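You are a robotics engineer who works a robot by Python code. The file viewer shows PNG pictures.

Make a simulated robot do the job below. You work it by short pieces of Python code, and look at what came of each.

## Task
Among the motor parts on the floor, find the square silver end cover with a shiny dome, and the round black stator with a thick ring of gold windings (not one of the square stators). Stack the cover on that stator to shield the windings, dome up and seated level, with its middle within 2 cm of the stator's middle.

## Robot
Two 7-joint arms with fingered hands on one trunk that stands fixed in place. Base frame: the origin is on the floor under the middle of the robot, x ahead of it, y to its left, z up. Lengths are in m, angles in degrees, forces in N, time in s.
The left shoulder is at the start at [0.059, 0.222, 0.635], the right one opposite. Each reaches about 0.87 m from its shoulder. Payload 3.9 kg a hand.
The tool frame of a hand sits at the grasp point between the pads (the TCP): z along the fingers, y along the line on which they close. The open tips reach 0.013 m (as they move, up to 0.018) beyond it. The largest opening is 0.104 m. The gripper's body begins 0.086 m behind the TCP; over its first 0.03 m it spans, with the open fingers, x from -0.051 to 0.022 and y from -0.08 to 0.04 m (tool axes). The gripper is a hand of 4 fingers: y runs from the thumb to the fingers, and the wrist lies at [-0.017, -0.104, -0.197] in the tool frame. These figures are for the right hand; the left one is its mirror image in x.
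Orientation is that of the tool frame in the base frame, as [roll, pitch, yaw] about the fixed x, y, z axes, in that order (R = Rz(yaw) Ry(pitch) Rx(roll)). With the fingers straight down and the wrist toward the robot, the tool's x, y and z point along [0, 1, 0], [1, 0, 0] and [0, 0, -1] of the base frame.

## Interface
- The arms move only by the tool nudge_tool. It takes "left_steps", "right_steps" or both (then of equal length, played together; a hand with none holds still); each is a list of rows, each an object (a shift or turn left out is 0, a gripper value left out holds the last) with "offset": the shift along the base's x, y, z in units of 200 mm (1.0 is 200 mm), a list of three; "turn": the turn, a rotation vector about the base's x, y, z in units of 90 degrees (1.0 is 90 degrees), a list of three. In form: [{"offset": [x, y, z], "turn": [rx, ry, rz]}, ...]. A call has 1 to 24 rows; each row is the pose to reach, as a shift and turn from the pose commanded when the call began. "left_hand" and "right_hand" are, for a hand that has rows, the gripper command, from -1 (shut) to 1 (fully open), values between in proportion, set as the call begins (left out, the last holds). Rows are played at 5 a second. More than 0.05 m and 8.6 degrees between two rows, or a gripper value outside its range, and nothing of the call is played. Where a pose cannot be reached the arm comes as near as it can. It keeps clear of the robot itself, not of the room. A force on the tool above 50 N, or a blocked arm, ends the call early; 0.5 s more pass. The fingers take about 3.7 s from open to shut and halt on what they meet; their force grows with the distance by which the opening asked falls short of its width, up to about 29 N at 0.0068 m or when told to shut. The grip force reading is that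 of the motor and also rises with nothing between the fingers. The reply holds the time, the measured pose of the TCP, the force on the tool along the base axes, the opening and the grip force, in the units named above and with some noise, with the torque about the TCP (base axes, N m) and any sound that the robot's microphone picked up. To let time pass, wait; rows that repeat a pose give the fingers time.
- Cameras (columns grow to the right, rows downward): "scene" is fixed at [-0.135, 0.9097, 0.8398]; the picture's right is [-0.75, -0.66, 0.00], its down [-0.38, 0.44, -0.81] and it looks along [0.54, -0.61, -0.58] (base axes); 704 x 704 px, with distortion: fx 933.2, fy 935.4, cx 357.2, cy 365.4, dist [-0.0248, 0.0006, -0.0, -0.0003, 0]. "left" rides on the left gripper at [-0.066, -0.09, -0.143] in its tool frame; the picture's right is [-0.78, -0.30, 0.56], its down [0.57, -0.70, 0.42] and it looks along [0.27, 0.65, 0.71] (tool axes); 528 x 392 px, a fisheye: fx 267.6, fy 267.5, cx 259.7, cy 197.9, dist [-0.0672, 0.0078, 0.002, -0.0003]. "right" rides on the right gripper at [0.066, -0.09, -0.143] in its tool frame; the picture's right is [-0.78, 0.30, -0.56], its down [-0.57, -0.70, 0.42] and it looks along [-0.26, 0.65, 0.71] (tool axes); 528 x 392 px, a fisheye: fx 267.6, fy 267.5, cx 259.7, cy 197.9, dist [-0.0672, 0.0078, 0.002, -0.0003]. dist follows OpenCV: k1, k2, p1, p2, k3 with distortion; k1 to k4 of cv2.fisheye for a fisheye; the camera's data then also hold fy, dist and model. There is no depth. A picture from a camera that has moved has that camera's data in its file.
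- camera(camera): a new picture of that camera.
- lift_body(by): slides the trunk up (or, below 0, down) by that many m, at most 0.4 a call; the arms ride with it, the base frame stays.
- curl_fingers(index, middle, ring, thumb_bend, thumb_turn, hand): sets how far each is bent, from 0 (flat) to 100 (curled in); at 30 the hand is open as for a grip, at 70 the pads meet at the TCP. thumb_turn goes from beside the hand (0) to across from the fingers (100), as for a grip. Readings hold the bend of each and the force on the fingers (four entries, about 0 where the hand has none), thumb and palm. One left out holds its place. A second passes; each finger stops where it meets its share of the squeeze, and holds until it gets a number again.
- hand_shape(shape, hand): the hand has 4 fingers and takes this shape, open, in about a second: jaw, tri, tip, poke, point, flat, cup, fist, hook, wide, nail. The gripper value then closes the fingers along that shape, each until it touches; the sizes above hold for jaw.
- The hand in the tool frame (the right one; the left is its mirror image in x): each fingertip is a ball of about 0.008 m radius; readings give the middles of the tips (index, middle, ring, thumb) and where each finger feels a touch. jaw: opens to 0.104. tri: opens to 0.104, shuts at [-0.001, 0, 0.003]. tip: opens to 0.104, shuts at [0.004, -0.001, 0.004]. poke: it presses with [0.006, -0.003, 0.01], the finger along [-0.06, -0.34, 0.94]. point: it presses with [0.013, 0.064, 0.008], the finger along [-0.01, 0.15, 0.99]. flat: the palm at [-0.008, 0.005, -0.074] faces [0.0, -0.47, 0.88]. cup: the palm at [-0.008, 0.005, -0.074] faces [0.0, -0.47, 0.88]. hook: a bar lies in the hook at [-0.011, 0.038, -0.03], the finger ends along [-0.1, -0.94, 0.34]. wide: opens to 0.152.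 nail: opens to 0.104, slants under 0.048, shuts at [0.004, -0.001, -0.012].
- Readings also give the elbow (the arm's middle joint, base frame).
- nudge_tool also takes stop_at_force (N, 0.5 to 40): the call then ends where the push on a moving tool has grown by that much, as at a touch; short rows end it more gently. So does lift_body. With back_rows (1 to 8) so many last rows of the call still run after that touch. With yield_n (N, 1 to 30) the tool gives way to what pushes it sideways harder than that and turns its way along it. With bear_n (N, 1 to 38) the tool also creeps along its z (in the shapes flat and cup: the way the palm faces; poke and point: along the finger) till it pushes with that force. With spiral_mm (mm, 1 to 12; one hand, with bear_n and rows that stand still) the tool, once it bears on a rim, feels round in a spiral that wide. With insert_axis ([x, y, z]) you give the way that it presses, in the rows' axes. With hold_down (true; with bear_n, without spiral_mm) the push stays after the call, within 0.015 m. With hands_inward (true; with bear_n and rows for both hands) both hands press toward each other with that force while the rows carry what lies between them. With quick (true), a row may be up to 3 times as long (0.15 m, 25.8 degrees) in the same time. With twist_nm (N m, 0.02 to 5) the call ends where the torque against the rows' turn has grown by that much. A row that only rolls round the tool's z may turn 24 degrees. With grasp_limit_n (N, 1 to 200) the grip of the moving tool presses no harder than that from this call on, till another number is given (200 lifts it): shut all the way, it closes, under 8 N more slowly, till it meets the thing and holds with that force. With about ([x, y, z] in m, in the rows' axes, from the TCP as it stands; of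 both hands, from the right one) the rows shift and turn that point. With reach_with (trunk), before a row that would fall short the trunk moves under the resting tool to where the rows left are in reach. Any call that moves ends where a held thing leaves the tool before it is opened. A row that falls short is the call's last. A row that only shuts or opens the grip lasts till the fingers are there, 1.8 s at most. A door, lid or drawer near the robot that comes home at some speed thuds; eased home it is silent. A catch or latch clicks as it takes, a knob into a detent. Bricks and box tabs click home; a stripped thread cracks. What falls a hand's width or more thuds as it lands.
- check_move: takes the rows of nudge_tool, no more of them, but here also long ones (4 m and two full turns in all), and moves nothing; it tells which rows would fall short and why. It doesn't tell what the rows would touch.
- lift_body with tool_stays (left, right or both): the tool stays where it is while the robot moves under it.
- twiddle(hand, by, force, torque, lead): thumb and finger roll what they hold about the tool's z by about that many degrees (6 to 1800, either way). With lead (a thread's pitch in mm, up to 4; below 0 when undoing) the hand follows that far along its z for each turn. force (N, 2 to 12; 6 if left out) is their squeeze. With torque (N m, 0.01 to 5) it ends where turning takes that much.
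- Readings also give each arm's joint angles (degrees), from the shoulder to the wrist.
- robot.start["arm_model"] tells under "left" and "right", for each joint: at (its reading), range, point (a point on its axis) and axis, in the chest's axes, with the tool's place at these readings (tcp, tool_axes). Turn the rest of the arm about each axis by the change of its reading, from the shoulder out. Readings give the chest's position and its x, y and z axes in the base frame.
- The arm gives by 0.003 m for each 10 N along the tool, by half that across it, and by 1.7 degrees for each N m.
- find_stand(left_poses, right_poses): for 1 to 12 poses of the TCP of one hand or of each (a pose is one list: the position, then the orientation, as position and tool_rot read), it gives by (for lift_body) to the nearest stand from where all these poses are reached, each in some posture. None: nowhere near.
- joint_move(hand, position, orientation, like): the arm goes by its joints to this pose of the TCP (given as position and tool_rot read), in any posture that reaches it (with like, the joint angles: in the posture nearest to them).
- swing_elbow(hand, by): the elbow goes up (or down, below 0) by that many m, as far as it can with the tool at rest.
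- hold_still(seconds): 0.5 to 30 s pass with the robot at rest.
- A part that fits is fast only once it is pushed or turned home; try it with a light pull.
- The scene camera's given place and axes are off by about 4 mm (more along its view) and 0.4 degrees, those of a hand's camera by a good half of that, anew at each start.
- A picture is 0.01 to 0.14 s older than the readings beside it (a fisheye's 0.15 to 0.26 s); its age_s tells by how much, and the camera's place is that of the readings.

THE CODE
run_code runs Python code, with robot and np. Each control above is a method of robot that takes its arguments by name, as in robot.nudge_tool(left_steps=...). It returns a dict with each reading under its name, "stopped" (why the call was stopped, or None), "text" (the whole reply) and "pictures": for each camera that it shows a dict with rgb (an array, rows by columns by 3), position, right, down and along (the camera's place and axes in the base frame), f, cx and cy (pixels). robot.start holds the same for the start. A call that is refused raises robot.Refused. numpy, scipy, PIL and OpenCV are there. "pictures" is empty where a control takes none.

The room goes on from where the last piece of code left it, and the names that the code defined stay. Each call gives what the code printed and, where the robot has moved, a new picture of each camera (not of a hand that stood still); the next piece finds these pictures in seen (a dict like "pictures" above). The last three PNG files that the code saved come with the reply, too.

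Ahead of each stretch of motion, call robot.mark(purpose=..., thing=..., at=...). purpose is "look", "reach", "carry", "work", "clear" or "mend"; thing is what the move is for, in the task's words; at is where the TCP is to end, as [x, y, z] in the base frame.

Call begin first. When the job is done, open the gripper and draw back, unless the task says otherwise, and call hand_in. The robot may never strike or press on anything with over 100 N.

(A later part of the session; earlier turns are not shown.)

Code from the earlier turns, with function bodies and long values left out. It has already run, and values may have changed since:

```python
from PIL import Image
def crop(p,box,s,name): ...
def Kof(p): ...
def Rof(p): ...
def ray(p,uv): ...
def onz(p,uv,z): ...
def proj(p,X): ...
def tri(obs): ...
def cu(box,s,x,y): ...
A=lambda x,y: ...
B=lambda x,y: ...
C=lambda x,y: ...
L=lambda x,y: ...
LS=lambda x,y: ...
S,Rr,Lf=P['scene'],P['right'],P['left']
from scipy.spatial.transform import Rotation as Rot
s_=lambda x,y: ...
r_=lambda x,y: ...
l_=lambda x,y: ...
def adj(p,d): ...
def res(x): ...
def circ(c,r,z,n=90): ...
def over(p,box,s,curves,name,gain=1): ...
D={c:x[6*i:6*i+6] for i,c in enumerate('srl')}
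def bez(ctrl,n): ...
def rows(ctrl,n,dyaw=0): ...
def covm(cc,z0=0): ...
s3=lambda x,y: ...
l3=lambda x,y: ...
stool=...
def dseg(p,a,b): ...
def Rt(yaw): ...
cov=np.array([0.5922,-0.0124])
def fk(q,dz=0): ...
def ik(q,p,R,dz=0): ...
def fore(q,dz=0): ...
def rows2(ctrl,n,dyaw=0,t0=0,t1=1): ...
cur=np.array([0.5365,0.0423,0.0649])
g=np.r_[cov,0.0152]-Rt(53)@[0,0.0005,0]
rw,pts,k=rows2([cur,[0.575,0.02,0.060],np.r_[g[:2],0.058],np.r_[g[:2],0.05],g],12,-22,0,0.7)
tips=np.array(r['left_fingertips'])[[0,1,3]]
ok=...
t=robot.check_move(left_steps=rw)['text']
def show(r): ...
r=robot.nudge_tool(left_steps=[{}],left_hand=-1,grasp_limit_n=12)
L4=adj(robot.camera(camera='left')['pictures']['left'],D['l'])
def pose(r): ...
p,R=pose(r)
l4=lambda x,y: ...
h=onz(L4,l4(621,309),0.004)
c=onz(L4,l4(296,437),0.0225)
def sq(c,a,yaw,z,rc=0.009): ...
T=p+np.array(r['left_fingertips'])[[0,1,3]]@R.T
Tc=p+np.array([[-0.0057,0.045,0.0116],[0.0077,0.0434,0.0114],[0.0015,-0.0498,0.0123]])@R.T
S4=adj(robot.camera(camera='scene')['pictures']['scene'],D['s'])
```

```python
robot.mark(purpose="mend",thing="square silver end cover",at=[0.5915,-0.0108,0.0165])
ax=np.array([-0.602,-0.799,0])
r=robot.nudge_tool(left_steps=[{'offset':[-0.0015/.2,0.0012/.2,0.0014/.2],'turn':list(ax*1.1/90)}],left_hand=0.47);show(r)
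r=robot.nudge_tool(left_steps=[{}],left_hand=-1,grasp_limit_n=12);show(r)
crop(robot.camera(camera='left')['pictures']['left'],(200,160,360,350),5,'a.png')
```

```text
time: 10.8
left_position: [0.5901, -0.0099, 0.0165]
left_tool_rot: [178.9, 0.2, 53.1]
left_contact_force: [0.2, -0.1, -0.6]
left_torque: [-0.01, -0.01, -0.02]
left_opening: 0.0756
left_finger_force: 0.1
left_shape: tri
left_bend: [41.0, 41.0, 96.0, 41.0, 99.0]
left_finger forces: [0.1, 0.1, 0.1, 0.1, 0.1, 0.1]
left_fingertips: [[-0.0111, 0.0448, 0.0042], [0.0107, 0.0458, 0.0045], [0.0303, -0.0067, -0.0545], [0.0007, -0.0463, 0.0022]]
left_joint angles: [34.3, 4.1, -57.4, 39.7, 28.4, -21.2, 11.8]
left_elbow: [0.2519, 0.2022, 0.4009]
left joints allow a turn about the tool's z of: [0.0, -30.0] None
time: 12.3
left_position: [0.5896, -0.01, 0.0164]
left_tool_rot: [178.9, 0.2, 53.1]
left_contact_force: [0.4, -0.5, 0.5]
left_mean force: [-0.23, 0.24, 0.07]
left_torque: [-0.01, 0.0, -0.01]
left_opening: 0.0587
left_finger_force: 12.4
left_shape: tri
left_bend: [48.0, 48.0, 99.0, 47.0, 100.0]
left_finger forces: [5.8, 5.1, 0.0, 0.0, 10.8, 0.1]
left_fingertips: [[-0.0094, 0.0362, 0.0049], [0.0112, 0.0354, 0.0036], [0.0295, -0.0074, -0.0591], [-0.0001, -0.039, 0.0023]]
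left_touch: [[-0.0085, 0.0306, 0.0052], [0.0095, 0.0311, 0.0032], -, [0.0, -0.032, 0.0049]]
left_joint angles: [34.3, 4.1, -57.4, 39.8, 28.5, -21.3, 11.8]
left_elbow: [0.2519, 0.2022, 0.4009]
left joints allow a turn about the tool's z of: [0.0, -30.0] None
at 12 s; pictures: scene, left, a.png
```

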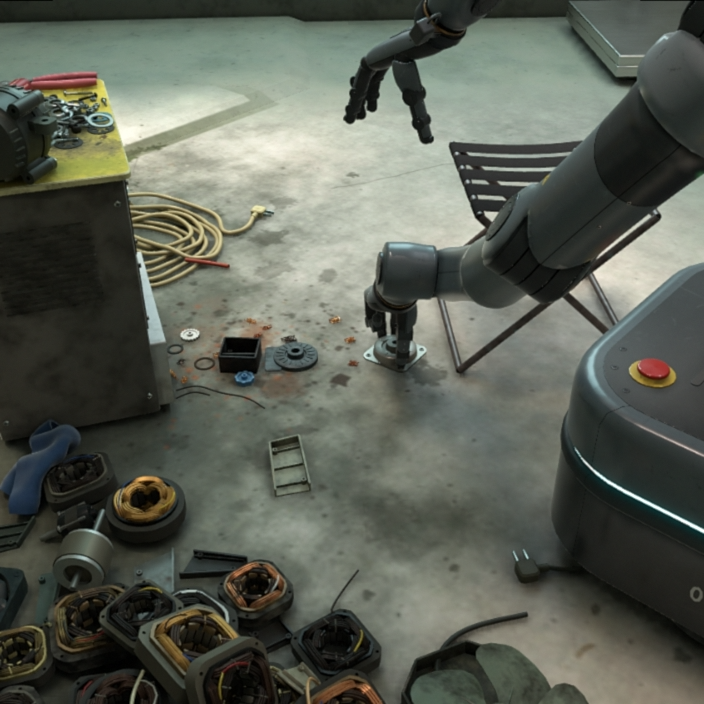

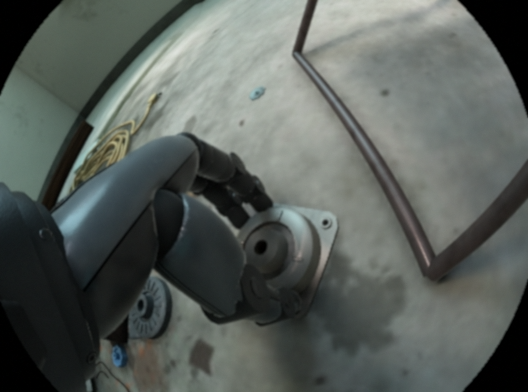

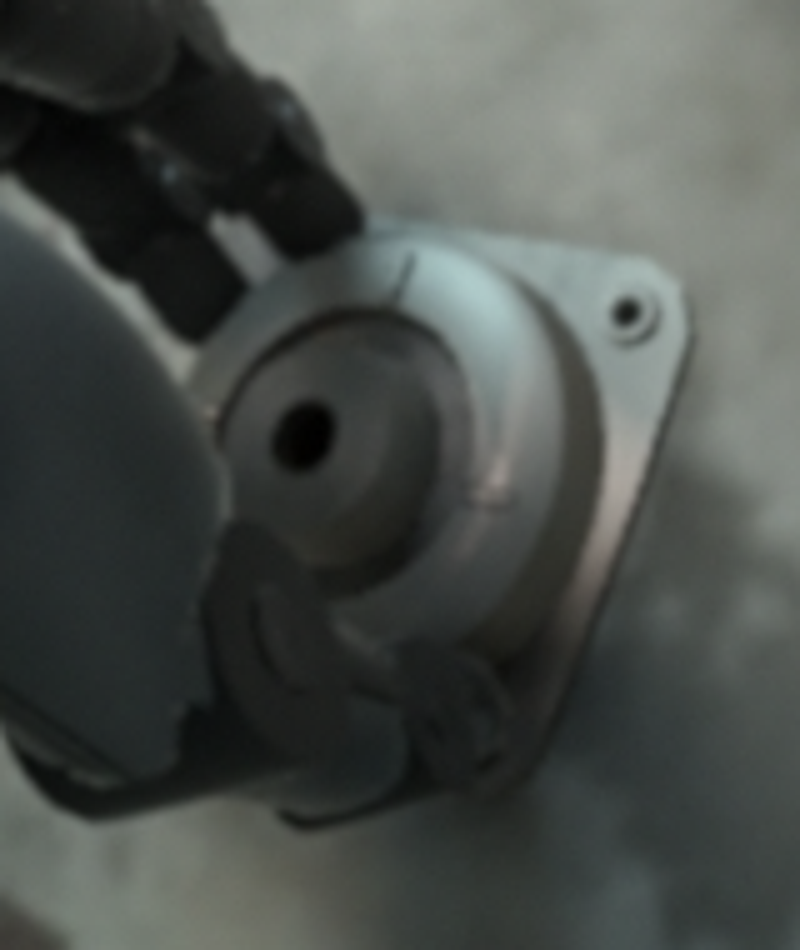

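```python
Lg=adj(robot.camera(camera='left')['pictures']['left'],D['l']);pg,Rg=pose(r)
cg=onz(Lg,l4(304,436),0.0225);ct=Rg.T@(cg-pg);print('hub in tool',ct)
st=np.array([0.5935,0.4638])
cur=np.array([0.5898,-0.010,0.0164]);ab=np.r_[st,0.088]
rw,pts,k=rows2([cur,cur+[0,0.003,0.05],[0.58,0.05,0.10],[0.575,0.25,0.11],[0.5935,0.45,0.115],ab],24,42,0.15,0.95)
q=np.array(r['left_joint angles']);cl=[]
for p,kk in zip(pts,k):
    q,e=ik(q,p,Rot.from_euler('z',42*kk,degrees=True).as_matrix()@Rg);cl.append(min(dseg(pp,*s) for pp in fore(q) for s in stool))
print(np.round(cl,3),q,pts[:6])
t=robot.check_move(left_steps=rw)['text'];print(t)
if min(cl)>0.068 and t.startswith('every'):
    robot.mark(purpose="carry",thing="square silver end cover",at=[float(a) for a in ab])
    r=robot.nudge_tool(left_steps=rw);show(r)
```

```text
hub in tool [-0.0014  0.0014 -0.0061]
[0.085 0.083 0.086 0.094 0.108 0.126 0.145 0.166 0.189 0.212 0.235 0.259
 0.282 0.305 0.327 0.348 0.368 0.386 0.402 0.416 0.428 0.439 0.448 0.453] [ 16.6189  45.4032 -32.7226  61.91    41.6782 -26.6417  19.2548] [[ 0.5897 -0.0091  0.0233]
 [ 0.5894 -0.0061  0.0329]
 [ 0.5886  0.001   0.0441]
 [ 0.5876  0.0131  0.055 ]
 [ 0.5864  0.0295  0.0646]
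 [ 0.5853  0.0496  0.0728]]
every row is in reach
left fingertips at the last pose, as now bent (base frame): [[0.63, 0.457, 0.084], [0.628, 0.478, 0.084], [0.582, 0.493, 0.146], [0.554, 0.461, 0.084]]
time: 17.5
left_position: [0.5947, 0.4638, 0.0871]
left_tool_rot: [178.8, 0.2, 94.9]
left_contact_force: [0.1, 0.9, -1.2]
left_torque: [-0.02, 0.01, 0.02]
left_opening: 0.0584
left_finger_force: 11.5
left_shape: tri
left_bend: [48.0, 48.0, 100.0, 47.0, 100.0]
left_finger forces: [5.6, 5.1, 0.1, 0.1, 10.6, 0.0]
left_fingertips: [[-0.0094, 0.0362, 0.0049], [0.0112, 0.0354, 0.0036], [0.0292, -0.0054, -0.0638], [-0.0001, -0.039, 0.0023]]
left_touch: [[-0.0094, 0.0301, 0.0051], [0.0099, 0.0314, 0.004], -, [0.0, -0.0327, 0.0042]]
left_joint angles: [16.4, 45.1, -32.0, 62.0, 41.7, -26.8, 18.4]
left_elbow: [0.1732, 0.4095, 0.4325]
left joints allow a turn about the tool's z of: [10.0, -90.0] None
at 18 s; pictures: scene, left
```

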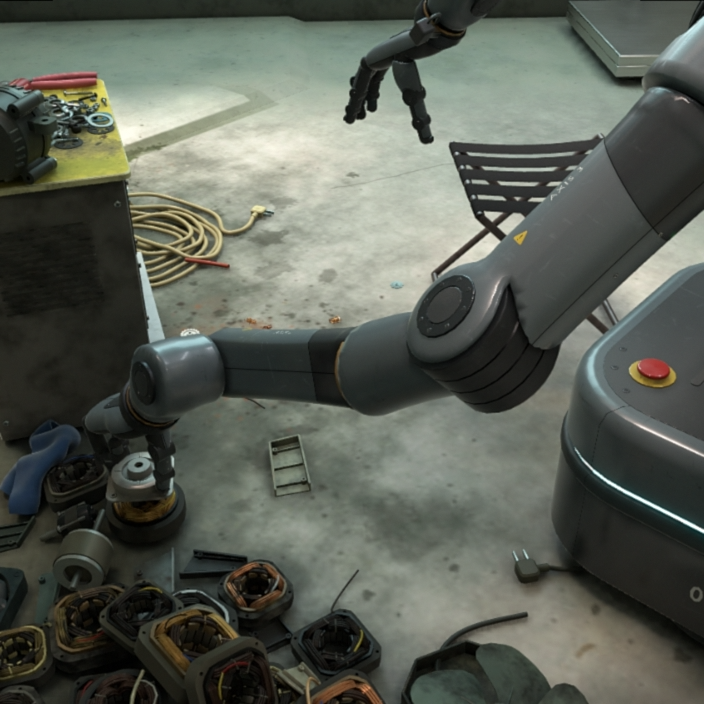

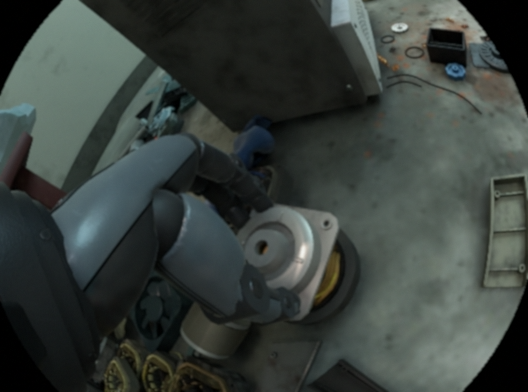

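```python
L5=adj(robot.camera(camera='left')['pictures']['left'],D['l']);S5=adj(robot.camera(camera='scene')['pictures']['scene'],D['s'])
p,R=pose(r)
mv=lambda X:(X-pg)@Rg@R.T+p
cm=[mv(sq(cg,0.038,8,0.0025)),mv(circ(cg,0.0135,0.0225))]
sm=[circ(st,0.048,0.032),circ(st,0.048,0.012)]
print(mv(cg))
over(L5,(220,185,380,345),6,cm+sm,'a.png',1.8);over(S5,(85,430,205,560),8,cm+sm,'b.png',1.6)
```

```text
[0.5961 0.4625 0.0932]
at 18 s; pictures: a.png, b.png
```

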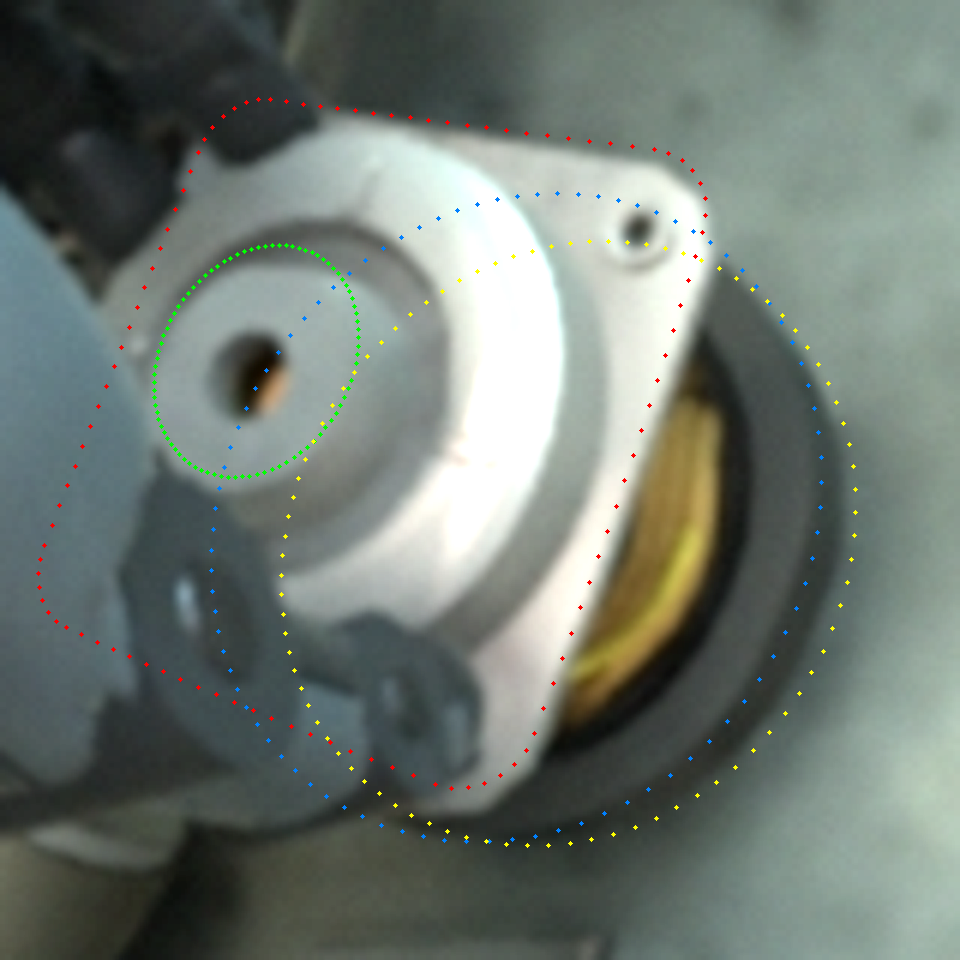

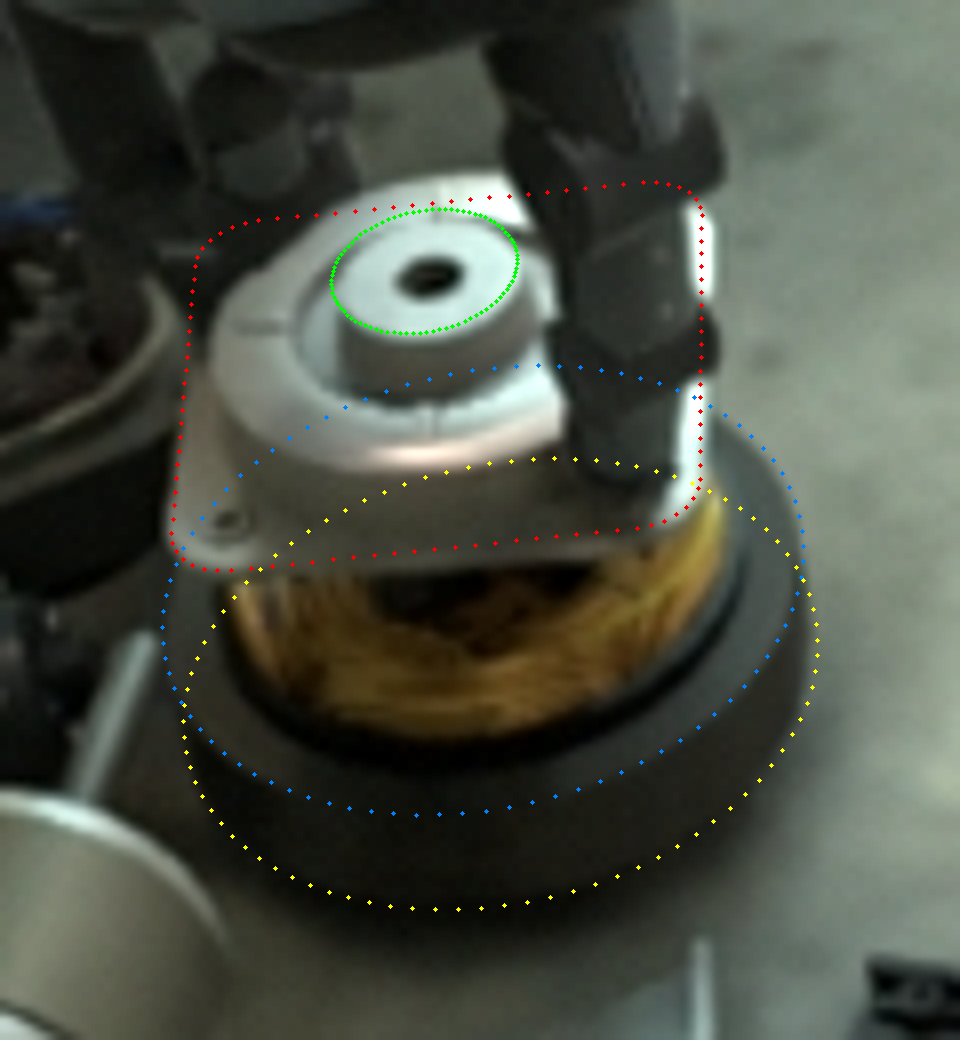

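```python
robot.mark(purpose="carry",thing="square silver end cover",at=[0.5935,0.465,0.06])
zs=[.005,.010,.015,.019,.022,.0245,.0265,.0285,.0305,.0325,.0345,.0365,.0385,.0405]
rw=[{'offset':[-0.0012*min(1,z/.015)/.2,0.0012*min(1,z/.015)/.2,-z/.2]} for z in zs]
r=robot.nudge_tool(left_steps=rw,stop_at_force=3);show(r)
```

```text
time: 20.1
left_position: [0.5933, 0.4653, 0.0585]
left_tool_rot: [179.0, 0.0, 94.8]
left_contact_force: [-0.1, -0.4, 1.1]
left_torque: [-0.04, 0.03, -0.03]
left_opening: 0.0584
left_finger_force: 12.2
left_shape: tri
left_bend: [48.0, 48.0, 100.0, 47.0, 100.0]
left_finger forces: [5.9, 5.3, 0.1, 0.1, 11.5, 0.1]
left_fingertips: [[-0.0094, 0.0362, 0.0049], [0.0112, 0.0354, 0.0036], [0.0292, -0.0054, -0.0638], [-0.0001, -0.039, 0.0023]]
left_touch: [[-0.0092, 0.031, 0.0058], [0.0097, 0.0295, 0.0039], -, [-0.0001, -0.0344, 0.0043]]
left_joint angles: [19.2, 41.8, -34.3, 53.8, 44.8, -22.6, 14.2]
left_elbow: [0.1884, 0.3969, 0.4277]
left joints allow a turn about the tool's z of: [0.0, -80.0]
stopped in row 11 (left hand): the force on the tool changed by as much as was asked; the commanded pose now lies on the row's line, as far along as the tool got stopped in row 11 (left hand): the force on the tool changed by as much as was asked; the commanded pose now lies on the row's line, as far along as the tool got
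at 20 s; pictures: scene, left
```

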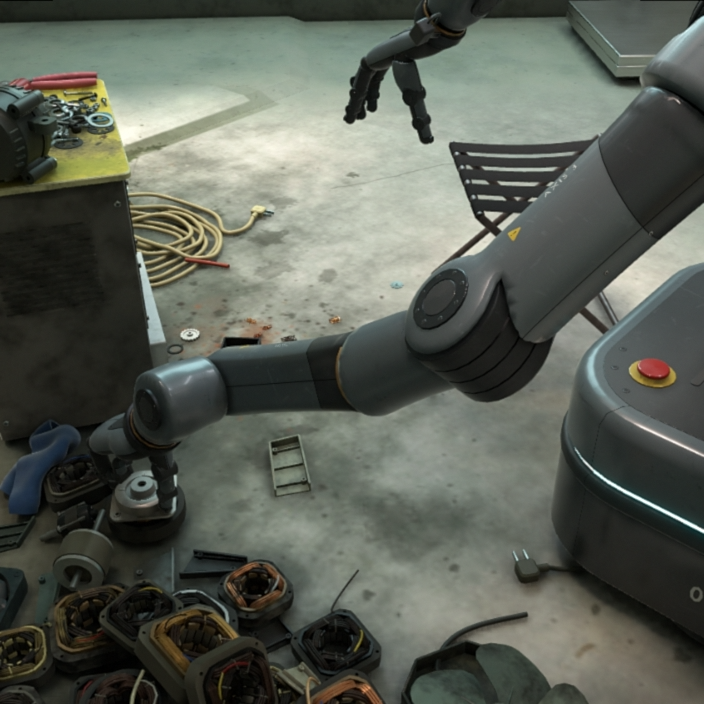

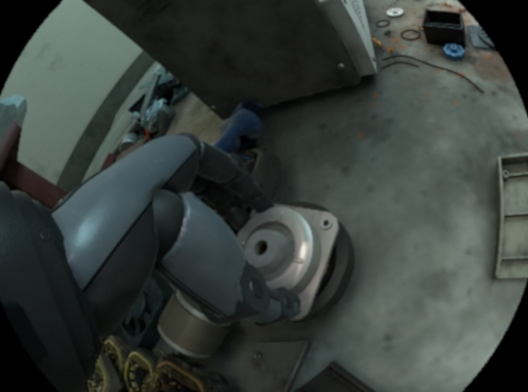

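```python
cur=np.array(r['left_position']);end=cur+[-0.05,-0.01,0.14]
robot.mark(purpose="clear",thing="square silver end cover",at=[float(a) for a in end])
r=robot.nudge_tool(left_steps=[{}],left_hand=0.38);show(r)
if max(r['left_finger forces'])<1.0 and r['left_opening']>0.066:
    rw,_,_=rows2([cur,cur+[0,0,0.06],cur+[0,0,0.11],end],10)
    r=robot.nudge_tool(left_steps=rw,left_hand=1);show(r)
L6=adj(robot.camera(camera='left')['pictures']['left'],D['l']);S6=adj(robot.camera(camera='scene')['pictures']['scene'],D['s'])
u=proj(L6,np.r_[st,0.05])[0].astype(int);bx=(int(u[0]-65),int(u[1]-65),int(u[0]+65),int(u[1]+65));print(bx)
m=[sq(st,0.038,50,0.0445),circ(st,0.0135,0.0645),circ(st,0.048,0.032)]
over(L6,bx,7,m,'a.png',1.5);over(S6,(85,445,205,565),8,m,'b.png',1.5)
d=np.abs(S6['rgb'].astype(int)-S['rgb'].astype(int)).max(2);Image.fromarray(np.clip(d*4,0,255).astype(np.uint8)).save('c.png')
```

```text
time: 21.6
left_position: [0.5918, 0.4653, 0.0588]
left_tool_rot: [178.9, 0.1, 94.9]
left_contact_force: [0.0, -0.2, 0.2]
left_mean force: [0.08, -0.13, 0.11]
left_torque: [0.01, 0.01, -0.01]
left_opening: 0.0723
left_finger_force: 0.0
left_shape: tri
left_bend: [43.0, 42.0, 96.0, 42.0, 99.0]
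left_finger forces: [0.0, 0.0, 0.0, 0.0, 0.0, 0.0]
left_fingertips: [[-0.0109, 0.0421, 0.0046], [0.0107, 0.0438, 0.0035], [0.0301, -0.0074, -0.0557], [0.0009, -0.0454, 0.003]]
left_joint angles: [19.1, 41.8, -34.3, 53.8, 44.8, -22.5, 14.2]
left_elbow: [0.188, 0.395, 0.4284]
left joints allow a turn about the tool's z of: [0.0, -80.0] None
time: 23.8
left_position: [0.5431, 0.4575, 0.2008]
left_tool_rot: [178.9, 0.1, 94.9]
left_contact_force: [-0.3, 0.3, -0.6]
left_torque: [-0.02, 0.0, -0.01]
left_opening: 0.0937
left_finger_force: 0.1
left_shape: tri
left_bend: [32.0, 30.0, 95.0, 36.0, 98.0]
left_finger forces: [0.1, 0.0, 0.1, 0.0, 0.0, 0.0]
left_fingertips: [[-0.0123, 0.059, 0.0019], [0.011, 0.0596, 0.0044], [0.0299, -0.007, -0.0543], [0.0003, -0.06, 0.0015]]
left_joint angles: [-1.4, 59.9, -19.4, 95.9, 37.8, -40.2, 30.4]
left_elbow: [0.0905, 0.467, 0.4787]
left joints allow a turn about the tool's z of: [110.0, -160.0] None
(252, 186, 382, 316)
at 24 s; pictures: scene, left, a.png, b.png, c.png
```

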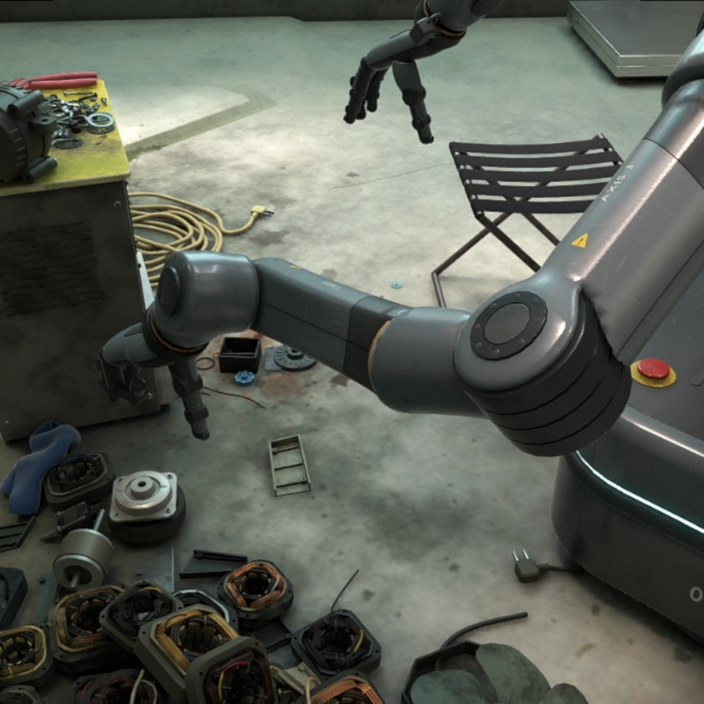

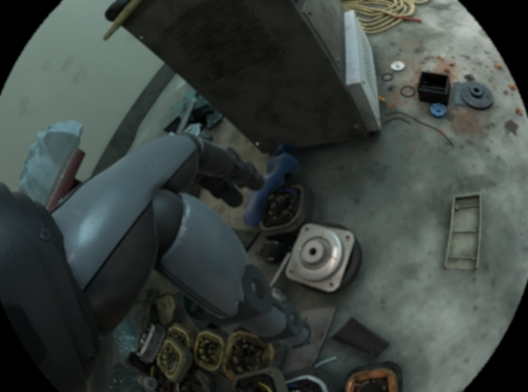

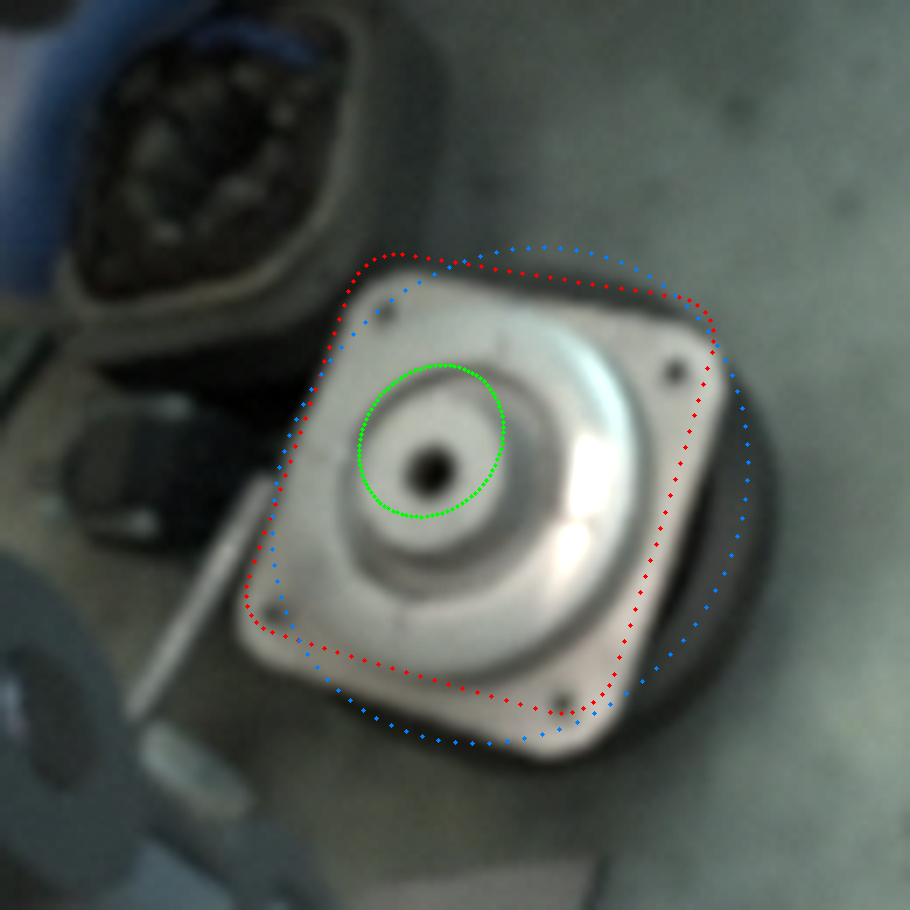

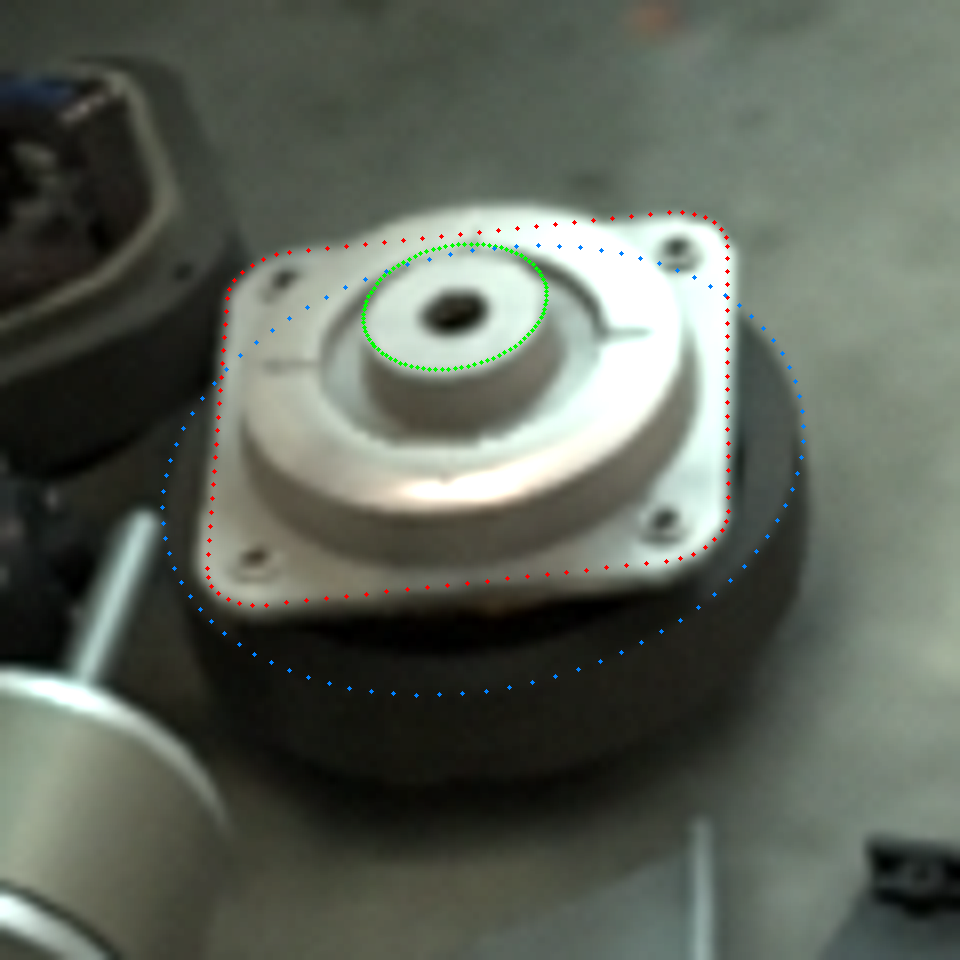

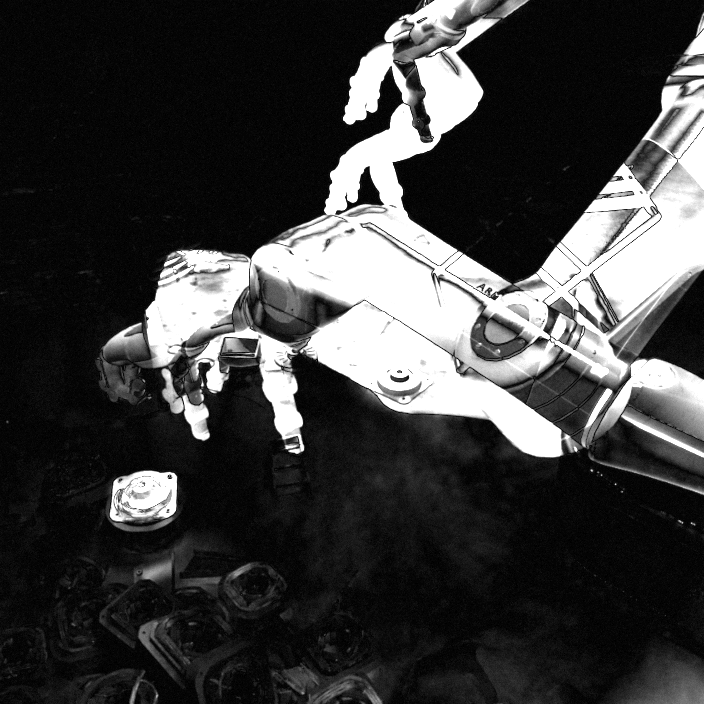

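Request:
hand_in()

```text
Handed in.
```

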